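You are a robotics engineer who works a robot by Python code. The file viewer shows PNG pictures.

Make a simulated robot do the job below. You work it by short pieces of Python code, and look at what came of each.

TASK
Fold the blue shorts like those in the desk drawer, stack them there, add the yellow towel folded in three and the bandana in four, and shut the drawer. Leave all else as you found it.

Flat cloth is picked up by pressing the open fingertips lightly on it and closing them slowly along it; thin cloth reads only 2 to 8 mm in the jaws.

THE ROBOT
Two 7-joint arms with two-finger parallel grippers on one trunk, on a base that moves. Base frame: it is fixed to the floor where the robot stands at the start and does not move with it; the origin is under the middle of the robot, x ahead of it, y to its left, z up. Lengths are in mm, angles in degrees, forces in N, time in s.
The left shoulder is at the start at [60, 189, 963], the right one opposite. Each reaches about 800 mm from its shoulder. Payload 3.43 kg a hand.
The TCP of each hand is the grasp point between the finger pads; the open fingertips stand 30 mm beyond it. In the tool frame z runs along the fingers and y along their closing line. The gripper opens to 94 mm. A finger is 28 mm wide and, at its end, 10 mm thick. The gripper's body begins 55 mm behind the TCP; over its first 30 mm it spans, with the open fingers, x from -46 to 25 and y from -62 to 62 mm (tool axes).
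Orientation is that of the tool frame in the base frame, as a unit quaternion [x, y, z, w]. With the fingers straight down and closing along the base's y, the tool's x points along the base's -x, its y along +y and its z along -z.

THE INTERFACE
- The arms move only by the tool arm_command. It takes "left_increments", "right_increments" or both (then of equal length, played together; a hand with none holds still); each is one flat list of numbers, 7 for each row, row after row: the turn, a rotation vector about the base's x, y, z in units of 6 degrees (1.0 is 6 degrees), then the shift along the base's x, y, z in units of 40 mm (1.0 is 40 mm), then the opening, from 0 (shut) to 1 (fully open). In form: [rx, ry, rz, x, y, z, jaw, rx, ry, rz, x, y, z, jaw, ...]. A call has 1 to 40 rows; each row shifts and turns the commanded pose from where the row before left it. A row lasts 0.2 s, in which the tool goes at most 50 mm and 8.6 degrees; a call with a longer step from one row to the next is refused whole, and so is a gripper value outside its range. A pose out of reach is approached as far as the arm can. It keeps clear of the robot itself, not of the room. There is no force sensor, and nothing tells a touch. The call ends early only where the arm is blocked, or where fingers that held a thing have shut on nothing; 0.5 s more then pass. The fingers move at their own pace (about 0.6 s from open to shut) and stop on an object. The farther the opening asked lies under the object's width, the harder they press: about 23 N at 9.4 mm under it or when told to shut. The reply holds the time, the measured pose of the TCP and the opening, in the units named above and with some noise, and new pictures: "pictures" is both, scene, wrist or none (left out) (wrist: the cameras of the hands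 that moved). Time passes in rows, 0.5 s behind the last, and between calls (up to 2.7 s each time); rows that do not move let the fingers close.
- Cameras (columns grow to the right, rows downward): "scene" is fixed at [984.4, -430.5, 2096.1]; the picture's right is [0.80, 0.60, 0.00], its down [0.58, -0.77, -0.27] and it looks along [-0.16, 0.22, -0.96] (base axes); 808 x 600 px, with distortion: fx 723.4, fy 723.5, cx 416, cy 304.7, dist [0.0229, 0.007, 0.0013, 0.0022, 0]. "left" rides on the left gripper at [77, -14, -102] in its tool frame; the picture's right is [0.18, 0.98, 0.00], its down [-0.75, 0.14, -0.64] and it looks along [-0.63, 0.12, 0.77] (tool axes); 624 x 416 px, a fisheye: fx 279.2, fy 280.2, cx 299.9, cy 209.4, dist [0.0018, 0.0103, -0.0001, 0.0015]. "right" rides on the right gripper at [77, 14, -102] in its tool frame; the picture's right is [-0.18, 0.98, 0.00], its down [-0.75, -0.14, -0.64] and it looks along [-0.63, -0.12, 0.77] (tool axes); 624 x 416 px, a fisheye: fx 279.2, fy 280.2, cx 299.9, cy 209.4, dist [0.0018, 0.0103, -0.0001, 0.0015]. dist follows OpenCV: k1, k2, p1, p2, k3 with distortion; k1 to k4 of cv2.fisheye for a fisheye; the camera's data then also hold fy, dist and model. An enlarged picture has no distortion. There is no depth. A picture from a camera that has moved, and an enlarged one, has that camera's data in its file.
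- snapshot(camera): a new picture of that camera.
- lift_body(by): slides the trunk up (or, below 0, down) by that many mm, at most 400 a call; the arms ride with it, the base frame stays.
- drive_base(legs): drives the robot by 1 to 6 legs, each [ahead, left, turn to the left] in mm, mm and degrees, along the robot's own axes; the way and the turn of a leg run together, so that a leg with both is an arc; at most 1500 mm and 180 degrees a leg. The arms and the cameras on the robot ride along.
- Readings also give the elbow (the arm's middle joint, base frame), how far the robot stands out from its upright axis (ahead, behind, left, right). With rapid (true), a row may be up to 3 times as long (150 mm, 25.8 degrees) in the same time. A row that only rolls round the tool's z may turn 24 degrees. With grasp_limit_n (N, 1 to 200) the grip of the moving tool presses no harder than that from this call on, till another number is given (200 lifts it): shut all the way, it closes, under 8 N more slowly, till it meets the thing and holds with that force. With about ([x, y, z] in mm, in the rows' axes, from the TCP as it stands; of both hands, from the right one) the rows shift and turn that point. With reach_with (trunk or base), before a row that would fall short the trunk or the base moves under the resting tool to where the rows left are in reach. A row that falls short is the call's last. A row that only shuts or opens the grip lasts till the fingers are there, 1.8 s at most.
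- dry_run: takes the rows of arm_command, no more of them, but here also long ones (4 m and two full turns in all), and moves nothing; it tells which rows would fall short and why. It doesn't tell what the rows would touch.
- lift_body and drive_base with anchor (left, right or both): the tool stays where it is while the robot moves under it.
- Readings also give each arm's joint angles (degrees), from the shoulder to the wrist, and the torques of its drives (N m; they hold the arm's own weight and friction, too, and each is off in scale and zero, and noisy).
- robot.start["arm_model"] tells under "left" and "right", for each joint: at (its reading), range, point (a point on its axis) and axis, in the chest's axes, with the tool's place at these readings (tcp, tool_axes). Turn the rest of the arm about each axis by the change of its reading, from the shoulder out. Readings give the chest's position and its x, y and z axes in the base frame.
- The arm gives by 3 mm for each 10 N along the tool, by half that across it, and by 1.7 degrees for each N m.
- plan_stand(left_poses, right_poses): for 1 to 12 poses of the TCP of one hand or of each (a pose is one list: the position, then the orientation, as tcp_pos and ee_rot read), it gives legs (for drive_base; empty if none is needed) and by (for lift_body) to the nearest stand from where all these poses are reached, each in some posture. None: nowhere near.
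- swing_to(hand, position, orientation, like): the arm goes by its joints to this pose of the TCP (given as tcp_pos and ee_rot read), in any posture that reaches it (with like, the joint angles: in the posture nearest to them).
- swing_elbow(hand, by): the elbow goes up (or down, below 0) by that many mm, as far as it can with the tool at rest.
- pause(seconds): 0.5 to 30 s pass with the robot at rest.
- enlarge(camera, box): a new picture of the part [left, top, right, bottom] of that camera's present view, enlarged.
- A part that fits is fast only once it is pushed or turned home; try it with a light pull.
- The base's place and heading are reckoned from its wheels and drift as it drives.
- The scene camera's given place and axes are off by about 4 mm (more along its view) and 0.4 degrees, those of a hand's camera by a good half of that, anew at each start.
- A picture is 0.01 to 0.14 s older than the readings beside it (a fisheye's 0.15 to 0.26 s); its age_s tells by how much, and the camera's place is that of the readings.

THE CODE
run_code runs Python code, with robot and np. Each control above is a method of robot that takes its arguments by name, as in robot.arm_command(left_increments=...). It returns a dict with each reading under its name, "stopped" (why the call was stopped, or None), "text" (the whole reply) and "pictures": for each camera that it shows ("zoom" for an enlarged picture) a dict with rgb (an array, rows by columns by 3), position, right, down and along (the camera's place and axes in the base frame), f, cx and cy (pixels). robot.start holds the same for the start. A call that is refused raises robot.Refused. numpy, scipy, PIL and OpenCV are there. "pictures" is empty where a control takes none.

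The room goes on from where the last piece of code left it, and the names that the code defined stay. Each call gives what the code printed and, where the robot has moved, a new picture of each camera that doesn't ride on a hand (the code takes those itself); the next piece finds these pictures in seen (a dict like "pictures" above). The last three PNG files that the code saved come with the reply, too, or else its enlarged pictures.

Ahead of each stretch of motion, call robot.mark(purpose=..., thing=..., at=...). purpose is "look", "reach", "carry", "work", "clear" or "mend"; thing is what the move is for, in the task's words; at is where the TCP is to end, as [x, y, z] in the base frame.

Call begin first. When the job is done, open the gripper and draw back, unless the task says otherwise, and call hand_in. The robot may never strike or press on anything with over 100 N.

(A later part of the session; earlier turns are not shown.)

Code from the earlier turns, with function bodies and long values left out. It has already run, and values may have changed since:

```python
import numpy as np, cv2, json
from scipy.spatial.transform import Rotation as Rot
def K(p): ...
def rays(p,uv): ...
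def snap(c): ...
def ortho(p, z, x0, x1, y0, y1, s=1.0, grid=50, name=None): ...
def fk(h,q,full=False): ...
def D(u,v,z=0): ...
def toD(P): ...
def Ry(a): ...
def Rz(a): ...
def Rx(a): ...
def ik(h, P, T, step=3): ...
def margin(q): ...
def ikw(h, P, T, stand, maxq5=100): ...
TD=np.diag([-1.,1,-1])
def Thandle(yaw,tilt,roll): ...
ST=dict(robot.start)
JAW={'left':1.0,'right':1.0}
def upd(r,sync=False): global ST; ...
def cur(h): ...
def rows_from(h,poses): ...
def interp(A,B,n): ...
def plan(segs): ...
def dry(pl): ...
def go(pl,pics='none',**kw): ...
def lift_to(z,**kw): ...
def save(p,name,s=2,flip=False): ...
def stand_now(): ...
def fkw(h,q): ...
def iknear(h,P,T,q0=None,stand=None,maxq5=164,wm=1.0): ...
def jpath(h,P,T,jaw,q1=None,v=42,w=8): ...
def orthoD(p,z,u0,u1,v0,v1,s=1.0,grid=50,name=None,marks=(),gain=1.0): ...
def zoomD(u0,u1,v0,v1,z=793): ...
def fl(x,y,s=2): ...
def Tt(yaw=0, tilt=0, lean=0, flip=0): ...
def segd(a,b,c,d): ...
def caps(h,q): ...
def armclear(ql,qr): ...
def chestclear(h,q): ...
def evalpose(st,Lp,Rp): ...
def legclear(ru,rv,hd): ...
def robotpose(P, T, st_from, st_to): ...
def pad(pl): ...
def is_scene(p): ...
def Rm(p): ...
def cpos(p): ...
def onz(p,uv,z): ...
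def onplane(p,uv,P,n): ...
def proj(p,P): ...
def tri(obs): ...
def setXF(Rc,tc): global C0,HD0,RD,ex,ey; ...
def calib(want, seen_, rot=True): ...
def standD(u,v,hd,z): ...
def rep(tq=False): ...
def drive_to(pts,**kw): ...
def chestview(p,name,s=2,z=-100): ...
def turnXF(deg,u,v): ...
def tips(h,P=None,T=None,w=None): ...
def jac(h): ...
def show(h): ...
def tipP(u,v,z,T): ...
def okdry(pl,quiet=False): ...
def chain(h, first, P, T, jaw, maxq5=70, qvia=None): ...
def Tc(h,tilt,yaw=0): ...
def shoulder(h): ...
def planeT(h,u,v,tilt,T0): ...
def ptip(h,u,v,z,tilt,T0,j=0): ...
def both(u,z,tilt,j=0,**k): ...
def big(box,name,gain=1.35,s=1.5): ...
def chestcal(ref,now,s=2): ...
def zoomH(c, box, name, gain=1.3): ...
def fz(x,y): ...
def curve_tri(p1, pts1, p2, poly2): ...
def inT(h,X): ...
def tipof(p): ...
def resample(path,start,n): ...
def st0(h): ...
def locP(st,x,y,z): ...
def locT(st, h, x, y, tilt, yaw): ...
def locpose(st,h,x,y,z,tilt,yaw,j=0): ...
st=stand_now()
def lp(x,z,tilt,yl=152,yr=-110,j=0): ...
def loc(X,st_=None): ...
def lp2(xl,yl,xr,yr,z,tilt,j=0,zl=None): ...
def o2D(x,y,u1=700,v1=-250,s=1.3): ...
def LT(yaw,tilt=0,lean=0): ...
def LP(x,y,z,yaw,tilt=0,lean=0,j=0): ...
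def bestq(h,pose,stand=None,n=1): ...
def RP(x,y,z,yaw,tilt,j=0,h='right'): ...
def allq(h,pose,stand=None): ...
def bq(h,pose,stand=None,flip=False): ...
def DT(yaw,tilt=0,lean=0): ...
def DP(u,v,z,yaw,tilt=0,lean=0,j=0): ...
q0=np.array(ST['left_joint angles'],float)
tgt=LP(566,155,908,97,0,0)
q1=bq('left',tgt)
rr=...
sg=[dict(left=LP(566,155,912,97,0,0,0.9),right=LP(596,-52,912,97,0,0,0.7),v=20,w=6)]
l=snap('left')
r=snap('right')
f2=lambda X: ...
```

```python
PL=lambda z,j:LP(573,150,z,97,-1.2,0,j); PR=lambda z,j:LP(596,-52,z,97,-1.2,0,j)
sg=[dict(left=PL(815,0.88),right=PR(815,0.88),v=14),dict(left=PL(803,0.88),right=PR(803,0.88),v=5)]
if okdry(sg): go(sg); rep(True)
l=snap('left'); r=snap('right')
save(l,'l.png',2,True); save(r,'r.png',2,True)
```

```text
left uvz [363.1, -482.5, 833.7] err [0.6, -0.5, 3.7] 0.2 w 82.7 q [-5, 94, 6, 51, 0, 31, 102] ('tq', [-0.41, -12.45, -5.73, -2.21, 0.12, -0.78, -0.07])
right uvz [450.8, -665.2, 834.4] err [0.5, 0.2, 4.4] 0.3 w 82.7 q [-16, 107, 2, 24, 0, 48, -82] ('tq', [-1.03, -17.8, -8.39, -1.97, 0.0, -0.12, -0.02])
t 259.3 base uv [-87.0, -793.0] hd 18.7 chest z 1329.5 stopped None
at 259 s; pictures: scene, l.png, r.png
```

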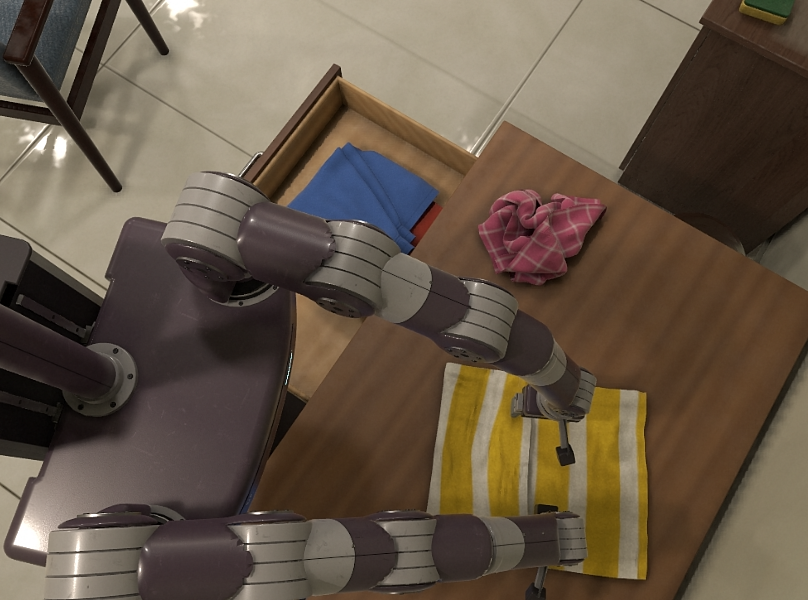

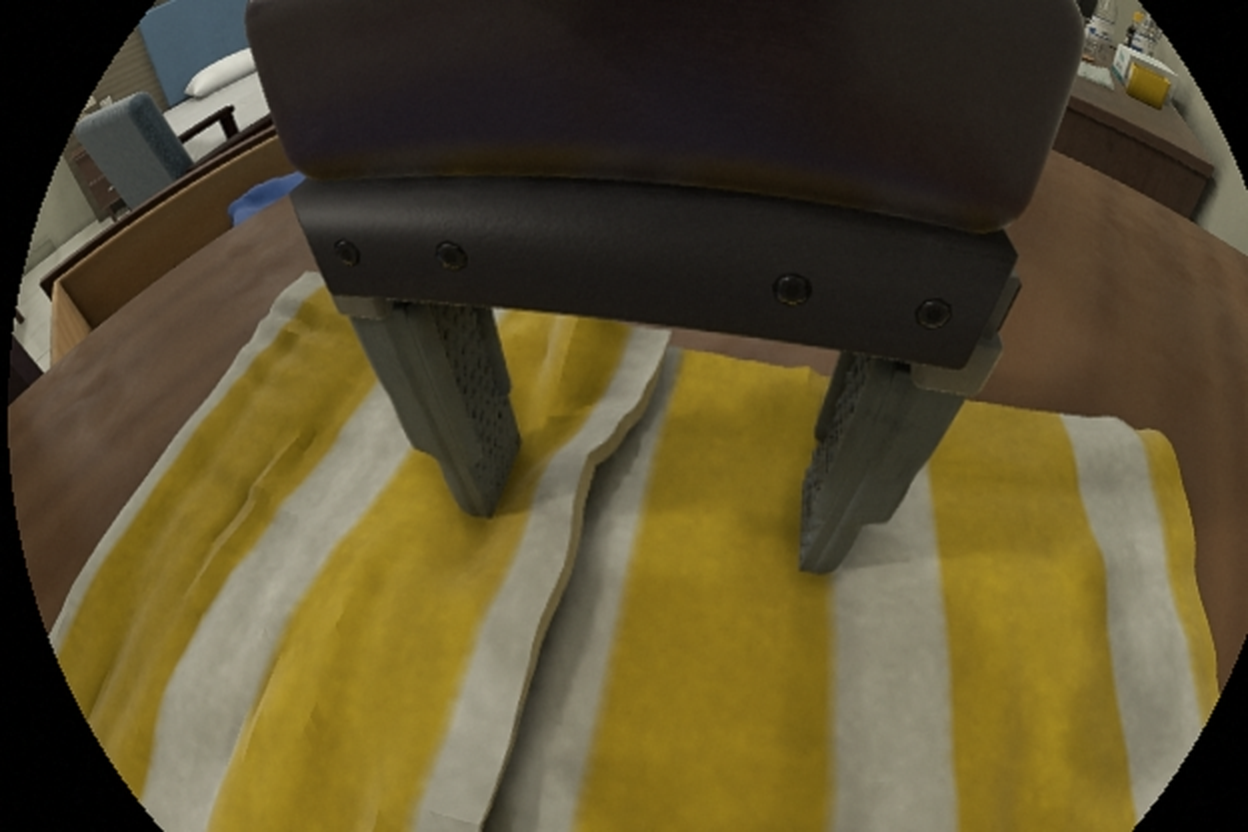

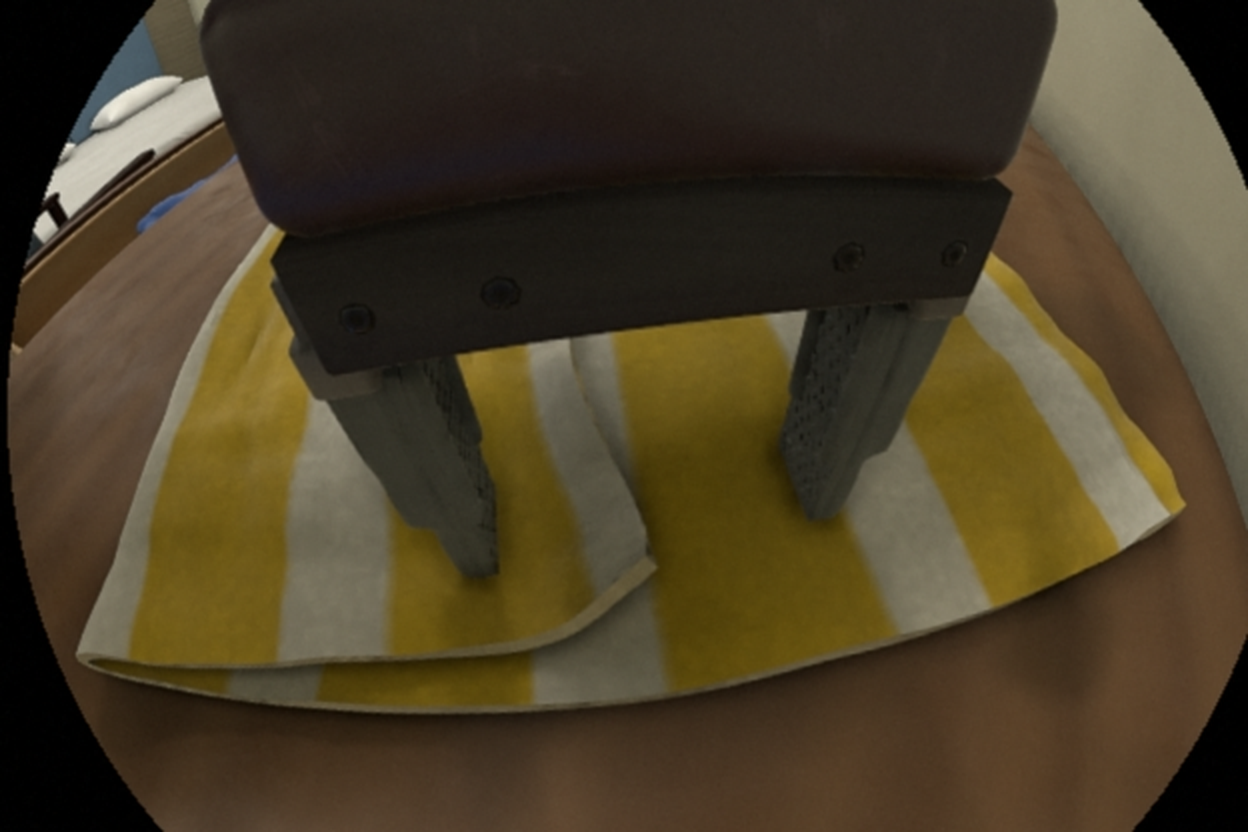

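```python
robot.mark(purpose='work',thing='yellow towel',at=[float(x) for x in PR(803,0)[0]])
go([dict(left=PL(803.3,0.0),right=PR(803.6,0.0),n=12)]); rep(True)
l=snap('left'); r=snap('right')
save(l,'l.png',2,True); save(r,'r.png',2,True)
```

```text
STOPPED time: 263.6
left_tcp_pos: [1073.7, -229.9, 834.9]
left_ee_rot: [0.848, -0.53, -0.006, 0.012]
left_grip_width: 21.8
left_joint angles: [-4.7, 93.2, 6.3, 51.2, 0.9, 30.6, 101.1]
left_joint torques: [0.03, -14.98, -7.15, -2.77, -0.02, -0.55, -0.05]
left_elbow: [918.8, -266.8, 1260.2]
right_tcp_pos: [1161.7, -412.2, 835.3]
right_ee_rot: [0.847, -0.531, -0.009, 0.009]
right_grip_width: 20.5
right_joint angles: [-15.4, 106.7, 1.9, 24.3, 0.7, 48.4, -82.0]
right_joint torques: [-0.65, -23.63, -10.61, -2.93, -0.15, -0.69, -0.03]
right_elbow: [981.0, -535.8, 1199.7]
left joints allow a turn about the tool's z of: [270.0, -70.0]
right joints allow a turn about the tool's z of: [250.0, -90.0]
trunk travel left (down, up): [-902.0, 88.0]
robot x, y, heading: [622.0, -538.5, 18.5]
stands out: [610.0, 260.0, 260.0, 270.0]
chest position: [625.0, -539.9, 1329.1]
chest axes: [[0.9465, 0.3228, -0.0018], [
left uvz [363.9, -482.5, 834.9] err [0.0, 0.0, 0.0] 0.0 w 21.8 q [-5, 93, 6, 51, 1, 31, 101] ('tq', [0.03, -14.98, -7.15, -2.77, -0.02, -0.55, -0.05])
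right uvz [452.6, -664.5, 835.3] err [0.0, 0.0, 0.0] 0.0 w 20.5 q [-15, 107, 2, 24, 1, 48, -82] ('tq', [-0.65, -23.63, -10.61, -2.93, -0.15, -0.69, -0.03])
t 263.6 base uv [-87.0, -793.0] hd 18.7 chest z 1329.1 stopped stopped in row 9 (right hand): the held thing left the tool; the commanded pose is now the measured one
at 264 s; pictures: scene, l.png, r.png
```

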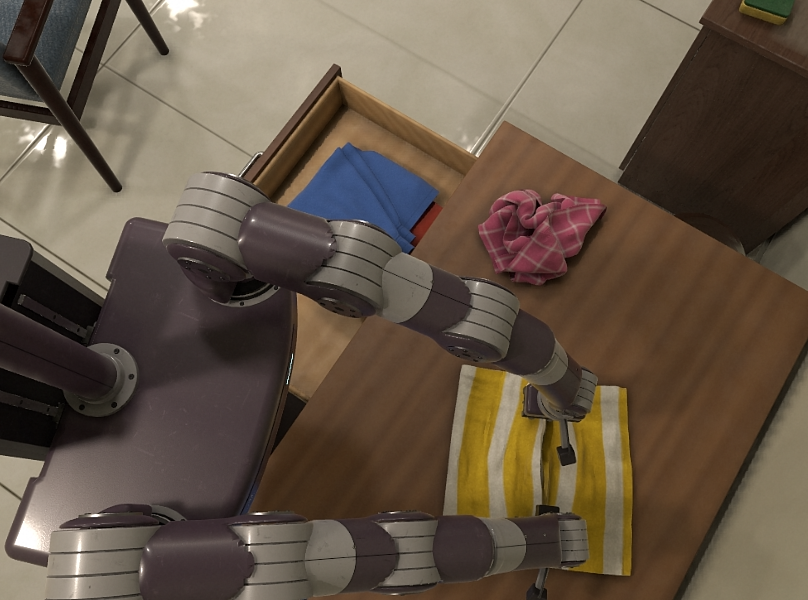

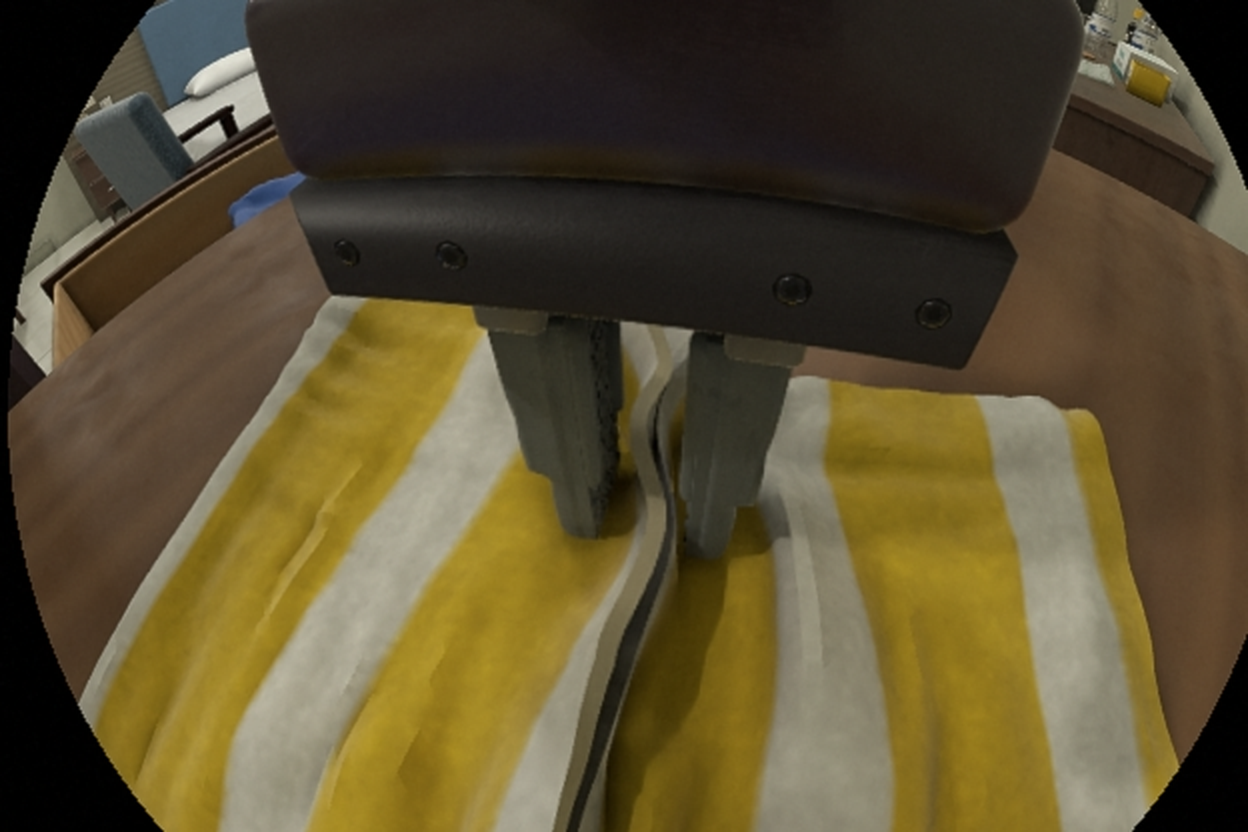

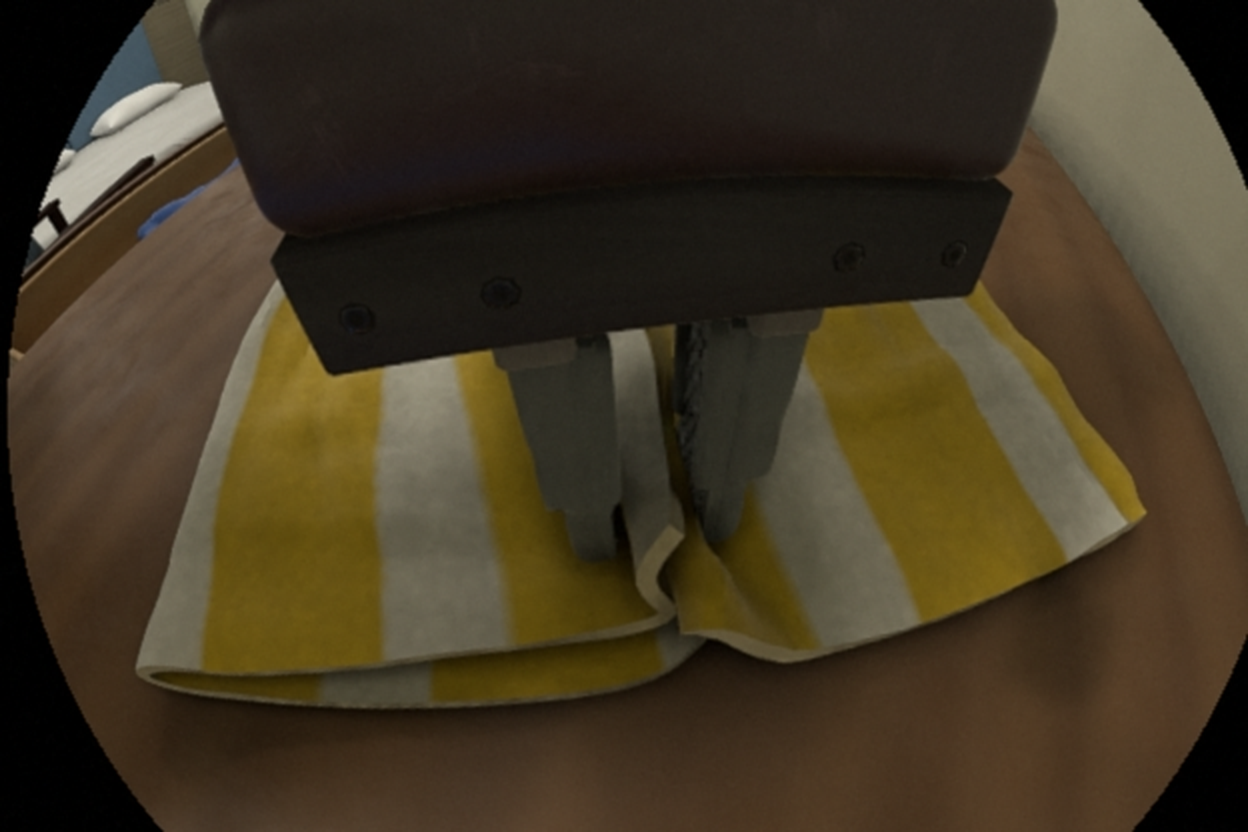

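```python
JAW['left']=0.23;JAW['right']=0.22
rr=go([dict(left=PL(806,0.0),right=PR(806,0.0),n=3),dict(left=PL(806,0.0),right=PR(806,0.0),n=2)]); rep()
st2=stand_now()
def SP(h,x,y,z,yaw,tilt,j=0):
    P0=locP(st,x,y,z); d=P0-shoulder(h); az=np.degrees(np.arctan2(d[1],d[0])); T=Rz(az)@Ry(-tilt)@Rz(-az)@Rz(st[2])@Rz(yaw)@TD
    return (P0-T[:,2]*27,T,j)
up=[dict(left=SP('left',572,151,850,97,2),right=SP('right',595,-53,850,97,2),v=14),dict(left=SP('left',566,151,1020,96,12),right=SP('right',584,-54,1020,96,12),v=25)]
if not rr['stopped'] and min(ST['left_grip_width'],ST['right_grip_width'])>2 and okdry(up):
    robot.mark(purpose='carry',thing='yellow towel',at=[float(x) for x in up[-1]['right'][0]])
    go(up); rep()
l=snap('left'); r=snap('right')
save(l,'l.png',2,True); save(r,'r.png',2,True)
```

```text
left uvz [362.9, -482.4, 835.7] err [0.4, -0.4, 2.7] 0.7 w 10.9 q [-5, 92, 7, 52, 1, 29, 101] 
right uvz [450.5, -664.9, 834.9] err [0.2, 0.5, 1.9] 0.4 w 14.0 q [-16, 105, 4, 26, 0, 46, -82] 
t 265.0 base uv [-87.0, -793.0] hd 18.7 chest z 1329.1 stopped None
left uvz [349.3, -484.0, 1044.3] err [-0.2, 1.0, -2.1] 0.3 w 9.6 q [-5, 45, 19, 93, 0, 11, 101] 
right uvz [434.1, -674.4, 1044.9] err [-0.5, 0.2, -1.5] 0.3 w 8.3 q [-16, 42, 32, 73, 0, 20, -80] 
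t 267.7 base uv [-87.0, -793.0] hd 18.7 chest z 1329.1 stopped None
at 268 s; pictures: scene, l.png, r.png
```

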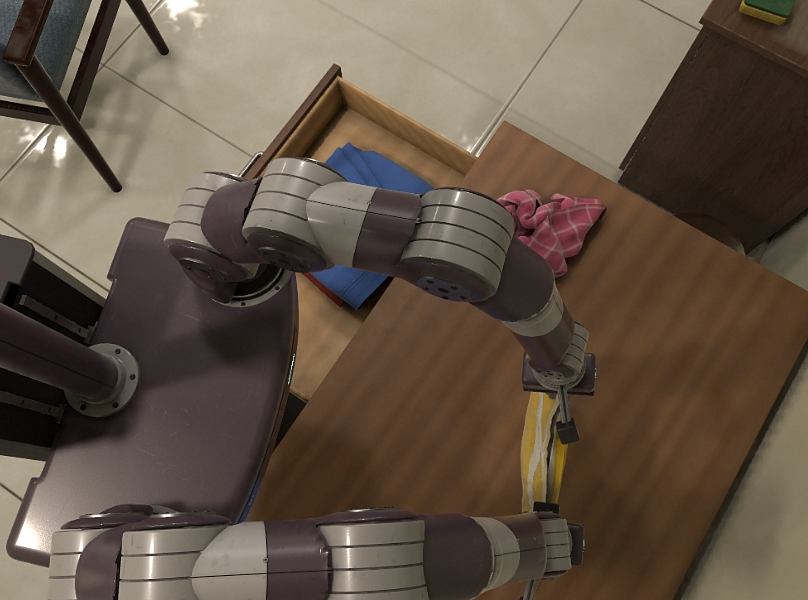

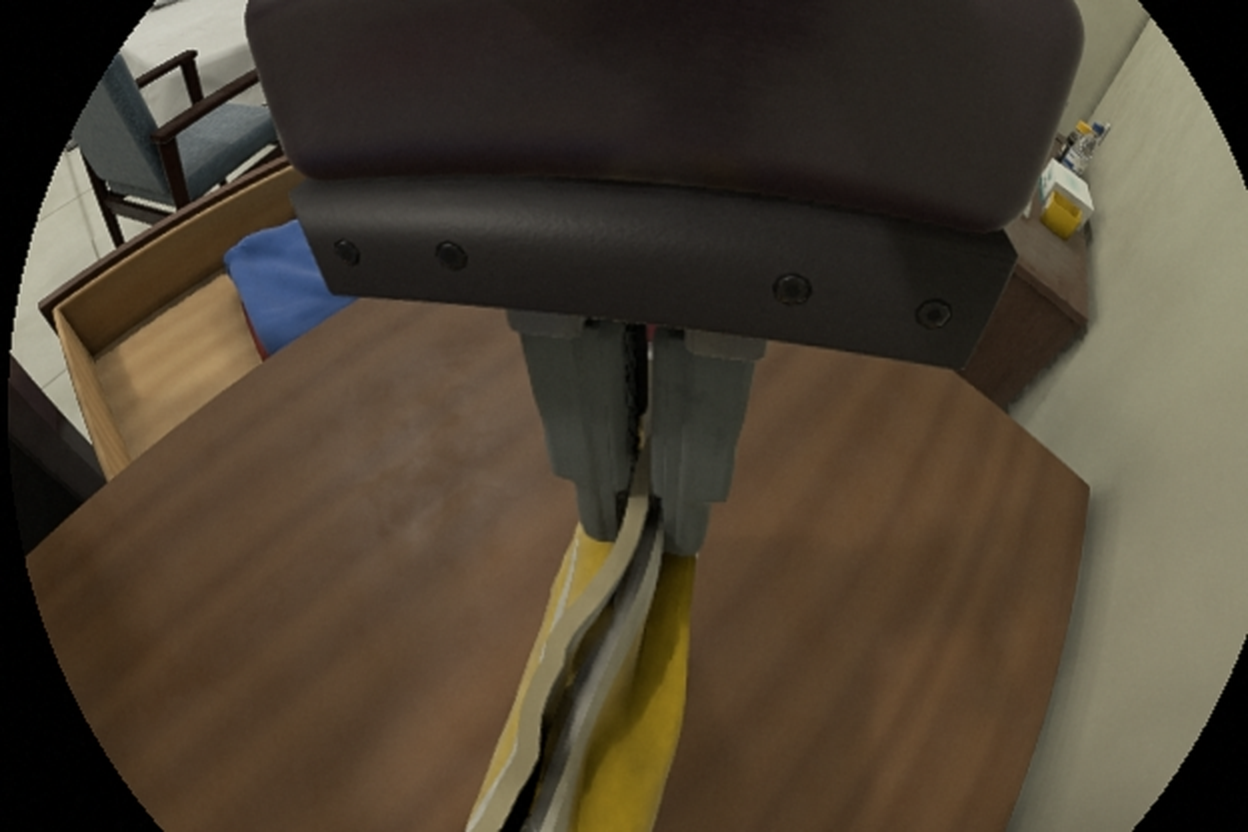

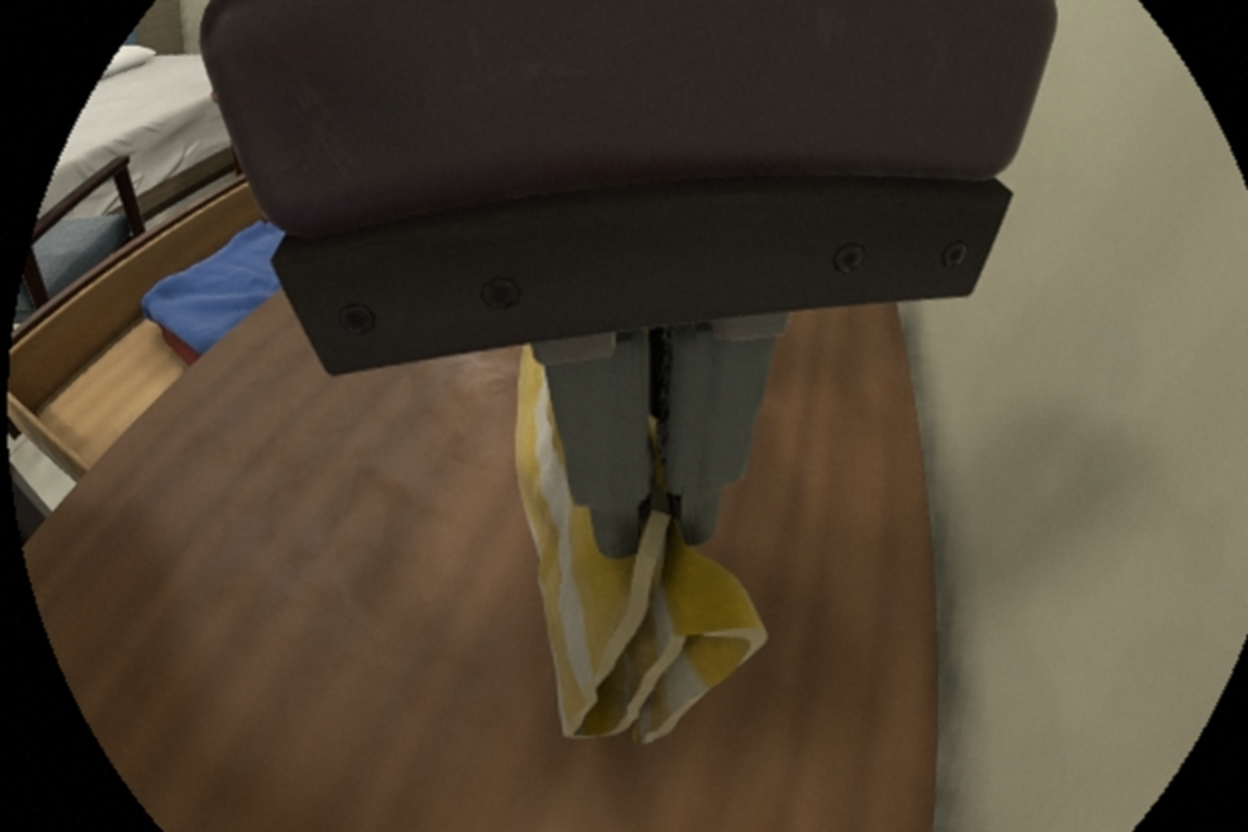

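```python
robot.mark(purpose='carry',thing='yellow towel',at=[float(x) for x in D(-215,-425,760)])
r_=drive_to([(-340,-840,15),(-600,-420,4)])
rep()
if not r_['stopped']:
    lift_to(1270); rep()
l=snap('left'); r=snap('right'); p=snap('scene')
save(l,'l.png',2,True); save(r,'r.png',2,True)
```

```text
left uvz [-84.7, -244.3, 1044.5] err [0.0, 0.0, 0.0] 0.0 w 9.4 q [-5, 45, 19, 94, -1, 10, 102] 
right uvz [-55.7, -450.6, 1044.6] err [0.0, 0.0, 0.0] 0.0 w 8.6 q [-16, 42, 32, 73, 0, 20, -80] 
t 272.4 base uv [-590.0, -426.0] hd 3.2 chest z 1329.1 stopped None
left uvz [-85.9, -243.5, 985.5] err [0.0, 0.0, 0.0] 0.0 w 9.6 q [-5, 45, 19, 93, -1, 10, 102] 
right uvz [-56.6, -449.5, 986.3] err [0.0, 0.0, 0.0] 0.0 w 8.3 q [-16, 42, 32, 73, 0, 20, -80] 
t 273.8 base uv [-590.0, -425.0] hd 3.2 chest z 1270.8 stopped None
at 274 s; pictures: scene, l.png, r.png
```

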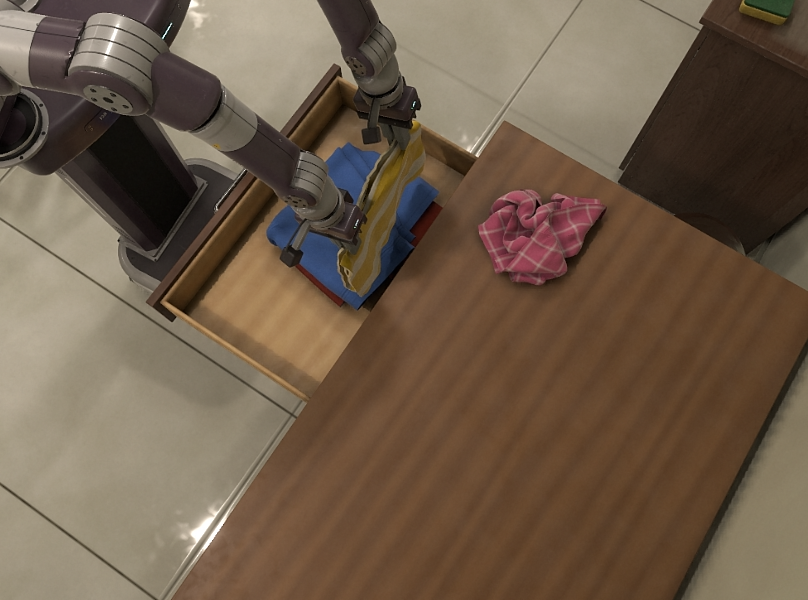

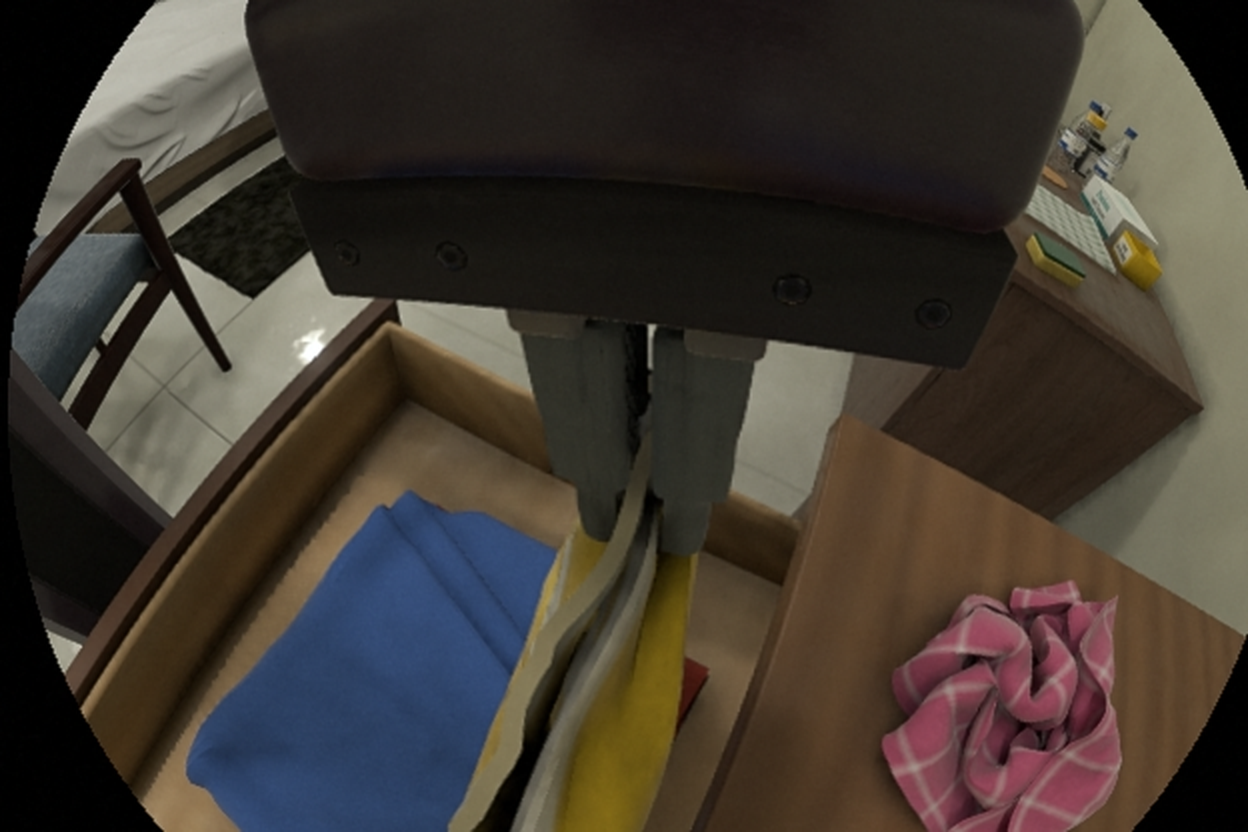

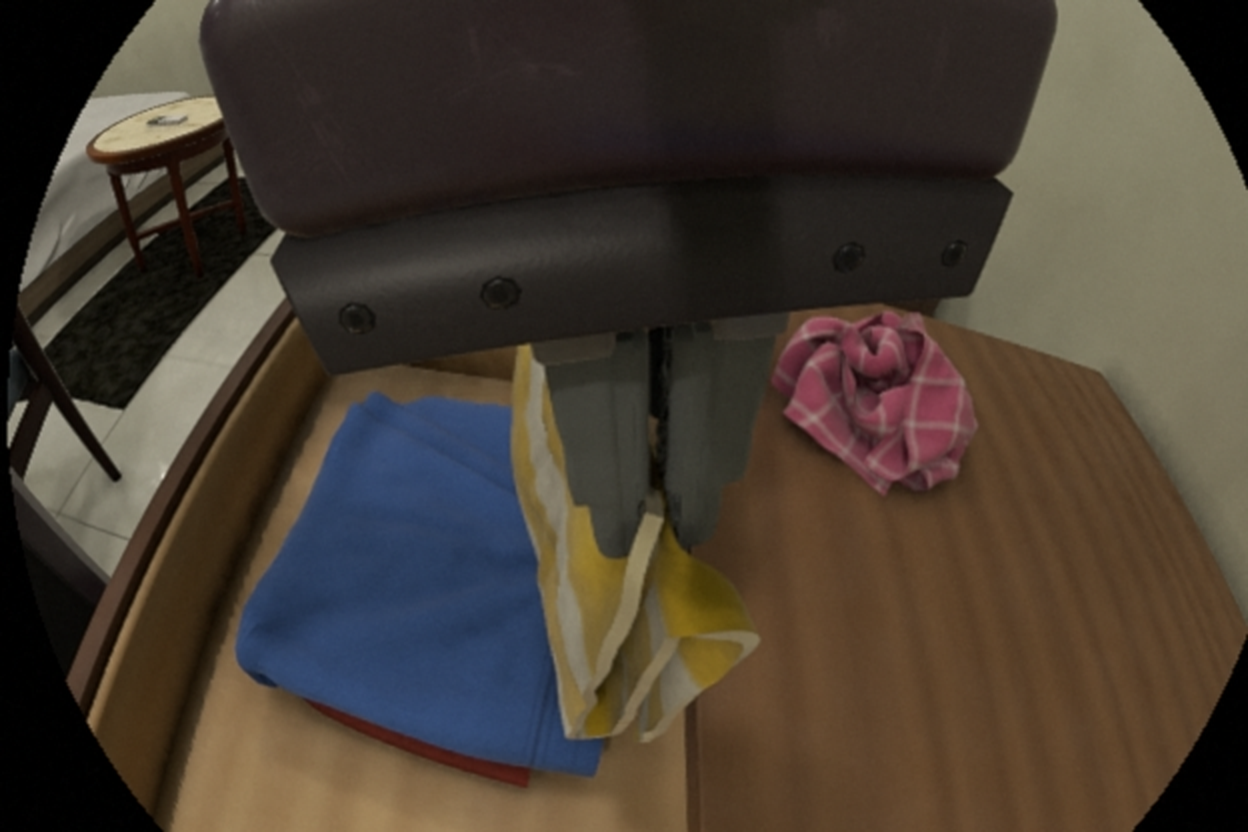

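```python
g=lambda X:tuple(int(round(a)) for a in toD(X))
print('near-left',tri([(l,fl(385,506)),(r,fl(352,408))]), g(tri([(l,fl(385,506)),(r,fl(352,408))])[0]), g(tri([(l,fl(410,491)),(r,fl(375,392))])[0]))
print('near-right',g(tri([(l,fl(188,772)),(r,fl(238,660))])[0]))
print('R cam: far-right',g(onz(r,fl(594,775),720)),'near-right',g(onz(r,fl(240,665),715)),'near-left',g(onz(r,fl(375,392),715)))
print('L cam: near-right',g(onz(l,fl(188,775),715)),'near-left',g(onz(l,fl(410,491),715)))
print('desk corner',g(onz(l,fl(850,417),798)),'edge L',g(onz(l,fl(722,810),798)),'edge R',g(onz(r,fl(700,800),798)),g(onz(r,fl(696,560),798)))
print('drawer inner corner',g(onz(l,fl(392,334),757)))
# hanging length
print('bottom',[g(onz(r,fl(568,737),z)) for z in (790,810,830)], 'scene',[g(onz(p,(352,292),z)) for z in (790,810,830)])
z1=big([280,90,480,310],'z1.png')
```

```text
near-left (array([451.2,  48.6, 707.7]), [5.4, 5.4]) (-260, -206, 708) (-244, -188, 714)
near-right (-275, -451, 722)
R cam: far-right (-37, -490, 720) near-right (-280, -453, 715) near-left (-247, -189, 715)
L cam: near-right (-275, -455, 715) near-left (-240, -189, 715)
desk corner (38, -25, 798) edge L (21, -309, 798) edge R (5, -513, 798) (13, -374, 798)
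drawer inner corner (-315, -96, 757)
bottom [(-59, -479, 790), (-60, -483, 810), (-61, -487, 830)] scene [(-53, -465, 790), (-48, -469, 810), (-43, -473, 830)]
at 275 s; pictures: z1.png
```

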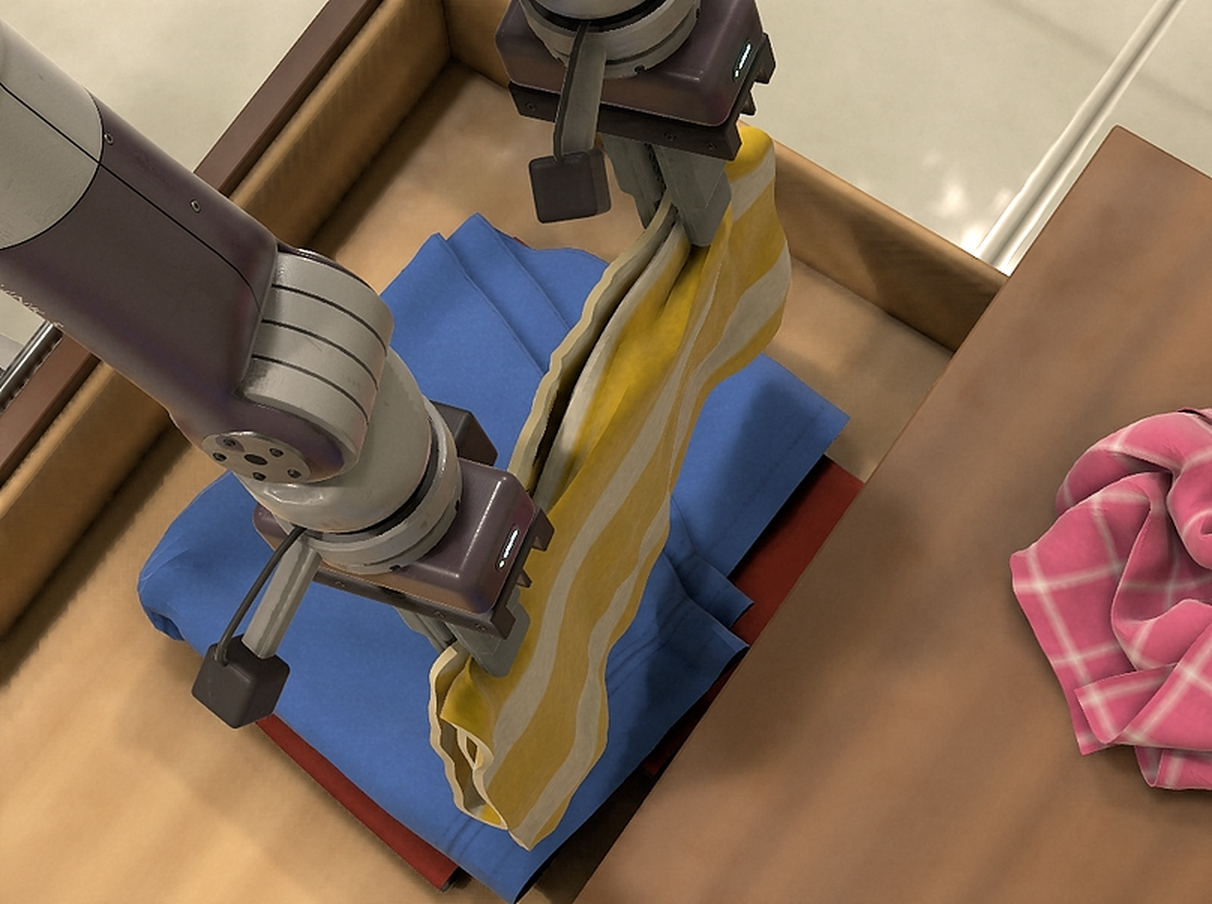

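```python
zs=lambda x,y,z:toD(onz(z1,((x+.5)/1.5-.5,(y+.5)/1.5-.5),z))
want=[zs(1115,127,798),(-338,-97),zs(517,903,720),zs(140,598,715),zs(478,213,715)]
print([np.round(w[:2]) for w in want])
calib(want,[(38,-25),(-315,-96),(-37,-490),(-278,-454),(-243,-189)])
rep()
z1=big([280,90,480,310],'z1.png')
print('blue',[zs(*xy,718).round()[:2] for xy in ((478,213),(437,233),(140,590),(517,903),(750,648),(850,418))])
```

```text
[array([ 0., -4.]), array([-338,  -97]), array([ -39., -474.]), array([-285., -446.]), array([-265., -180.])]
calib turn -3.46 res [5.6 4.9 3.6 3.9 3.1]
left uvz [-104.7, -228.1, 985.5] err [0.0, 0.0, 0.0] 0.0 w 9.6 q [-5, 45, 19, 93, -1, 10, 102] 
right uvz [-63.0, -431.9, 986.3] err [0.0, 0.0, 0.0] 0.0 w 8.3 q [-16, 42, 32, 73, 0, 20, -80] 
t 273.8 base uv [-597.0, -440.0] hd 6.7 chest z 1270.8 stopped None
blue [array([-264., -181.]), array([-275., -202.]), array([-286., -443.]), array([ -39., -474.]), array([ -17., -303.]), array([ -42., -173.])]
at 275 s; pictures: z1.png
```

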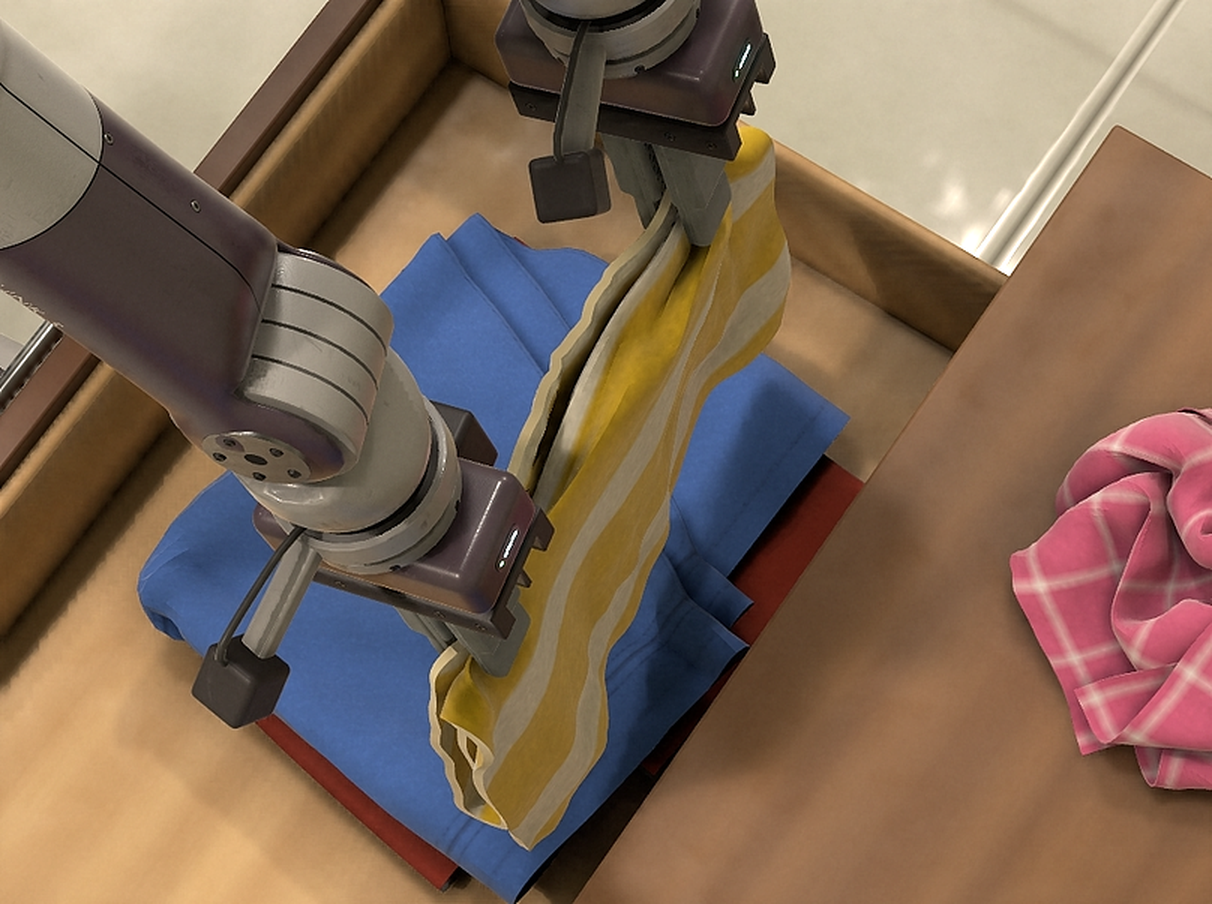

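```python
YW=-3; TLs=Tt(90+YW,0); TRs=Tt(90+YW,0)
def both(u,z,tilt,j=0,half=104,vc=-323,**k):
    dv=(u+160)*np.tan(np.radians(YW)); du=-half*np.sin(np.radians(YW))
    return dict(left=ptip('left',u+du,vc+half+dv,z,tilt,TLs,j),right=ptip('right',u-du,vc-half+dv,z,tilt,TRs,j),**k)
sg=[both(-50,905,10,v=16,w=4),both(-52,876,10,v=12),both(-76,858,12,v=12),both(-118,842,16,v=15),both(-162,805,21,v=16),both(-192,768,25,v=14)]
rest=[both(-208,740,28,v=10)]
if okdry(sg+rest):
    go(sg); rep()
l=snap('left'); r=snap('right')
save(l,'l.png',2,True); save(r,'r.png',2,True); z1=big([250,100,470,320],'z1.png')
```

```text
left uvz [-198.1, -217.9, 793.2] err [-0.2, 0.2, 0.7] 0.8 w 9.1 q [-2, 69, 38, 84, 0, -36, 83] 
right uvz [-207.0, -430.5, 792.7] err [0.2, 0.8, 0.2] 0.4 w 8.3 q [-25, 62, 52, 73, 0, -32, -55] 
t 279.6 base uv [-597.0, -440.0] hd 6.7 chest z 1273.8 stopped None
at 280 s; pictures: scene, l.png, r.png, z1.png
```

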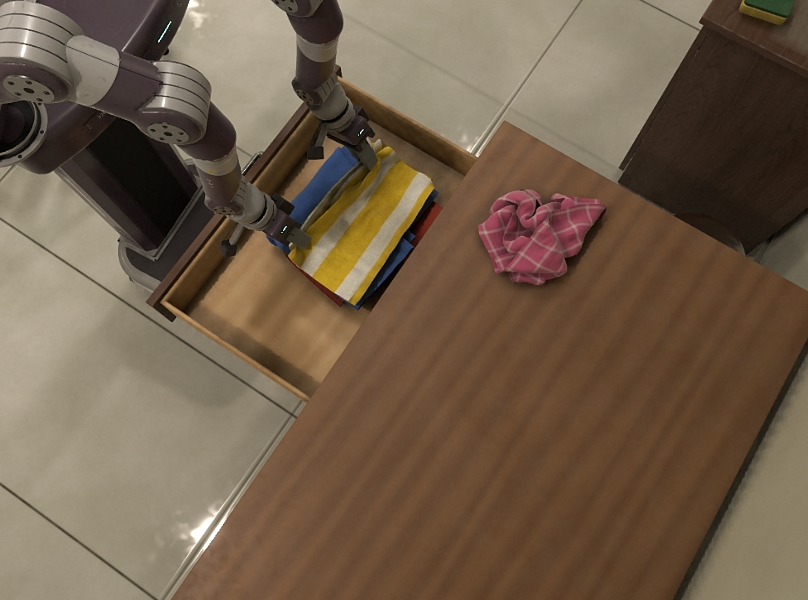

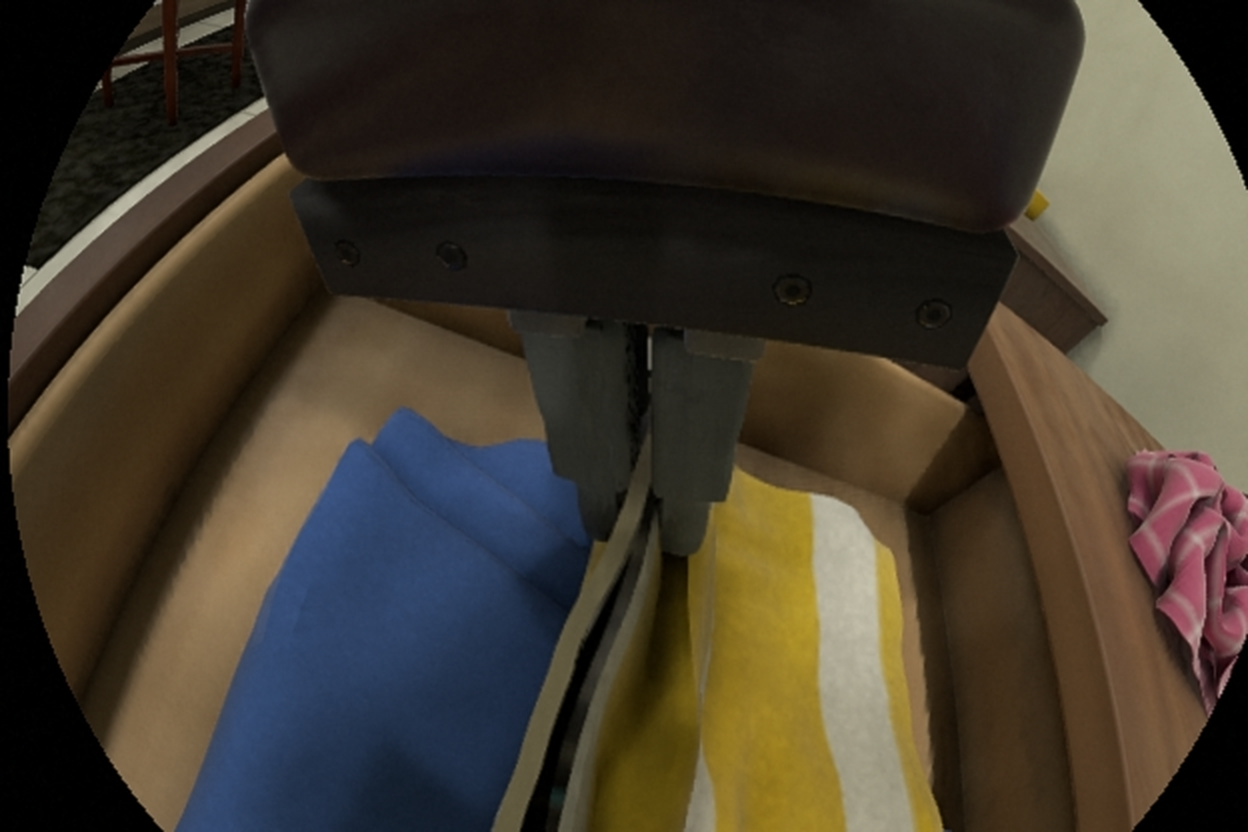

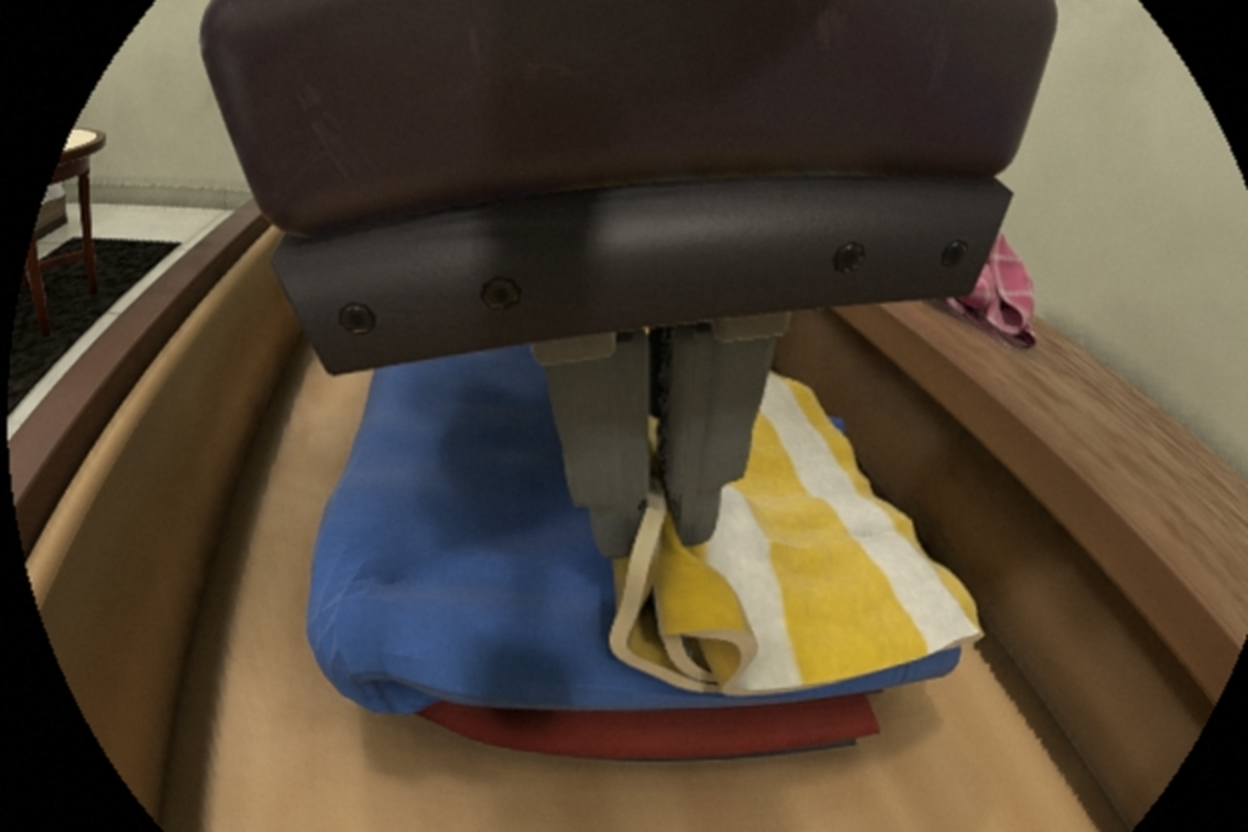

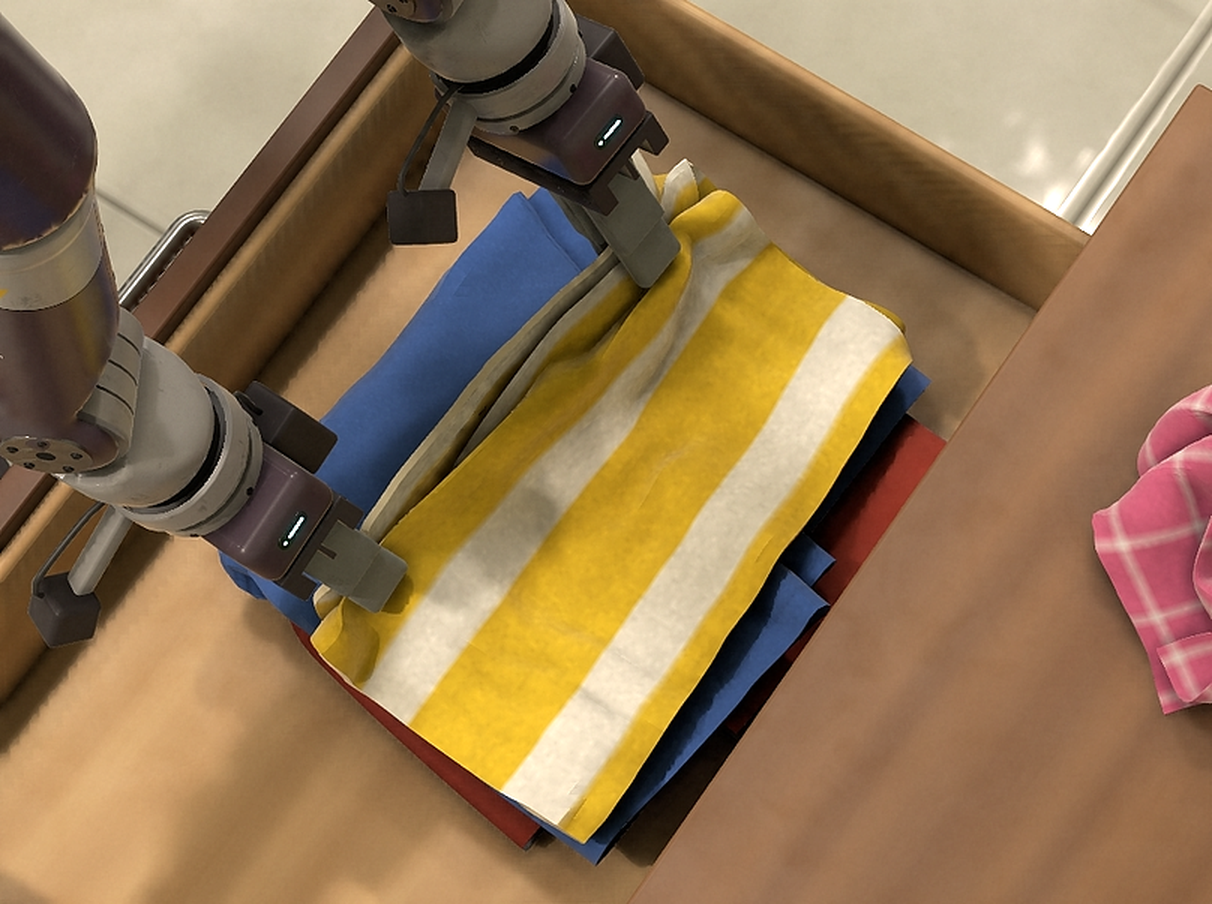

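```python
print('towel far',[zs(*xy,735).round()[:2] for xy in ((912,358),(770,570),(587,842))],'left',zs(728,193,745).round(),'right',zs(410,726,730).round())
sg=[both(-212,748,28,v=12,vc=-325),both(-222,740,29,v=8,vc=-326)]
if okdry(sg):
    go(sg); rep()
l=snap('left'); r=snap('right')
save(l,'l.png',2,True); save(r,'r.png',2,True); z1=big([250,100,470,320],'z1.png')
```

```text
towel far [array([ -52., -177.]), array([ -49., -309.]), array([ -46., -472.])] left [-176. -155.  745.] right [-151. -470.  730.]
left uvz [-230.3, -219.1, 763.8] err [-0.7, 0.5, 0.2] 0.5 w 9.1 q [-2, 75, 42, 81, -1, -48, 83] 
right uvz [-237.8, -433.3, 763.9] err [0.5, 0.8, 0.3] 0.3 w 8.3 q [-27, 69, 55, 70, 0, -42, -54] 
t 284.6 base uv [-597.0, -440.0] hd 6.7 chest z 1273.7 stopped None
at 285 s; pictures: scene, l.png, r.png, z1.png
```

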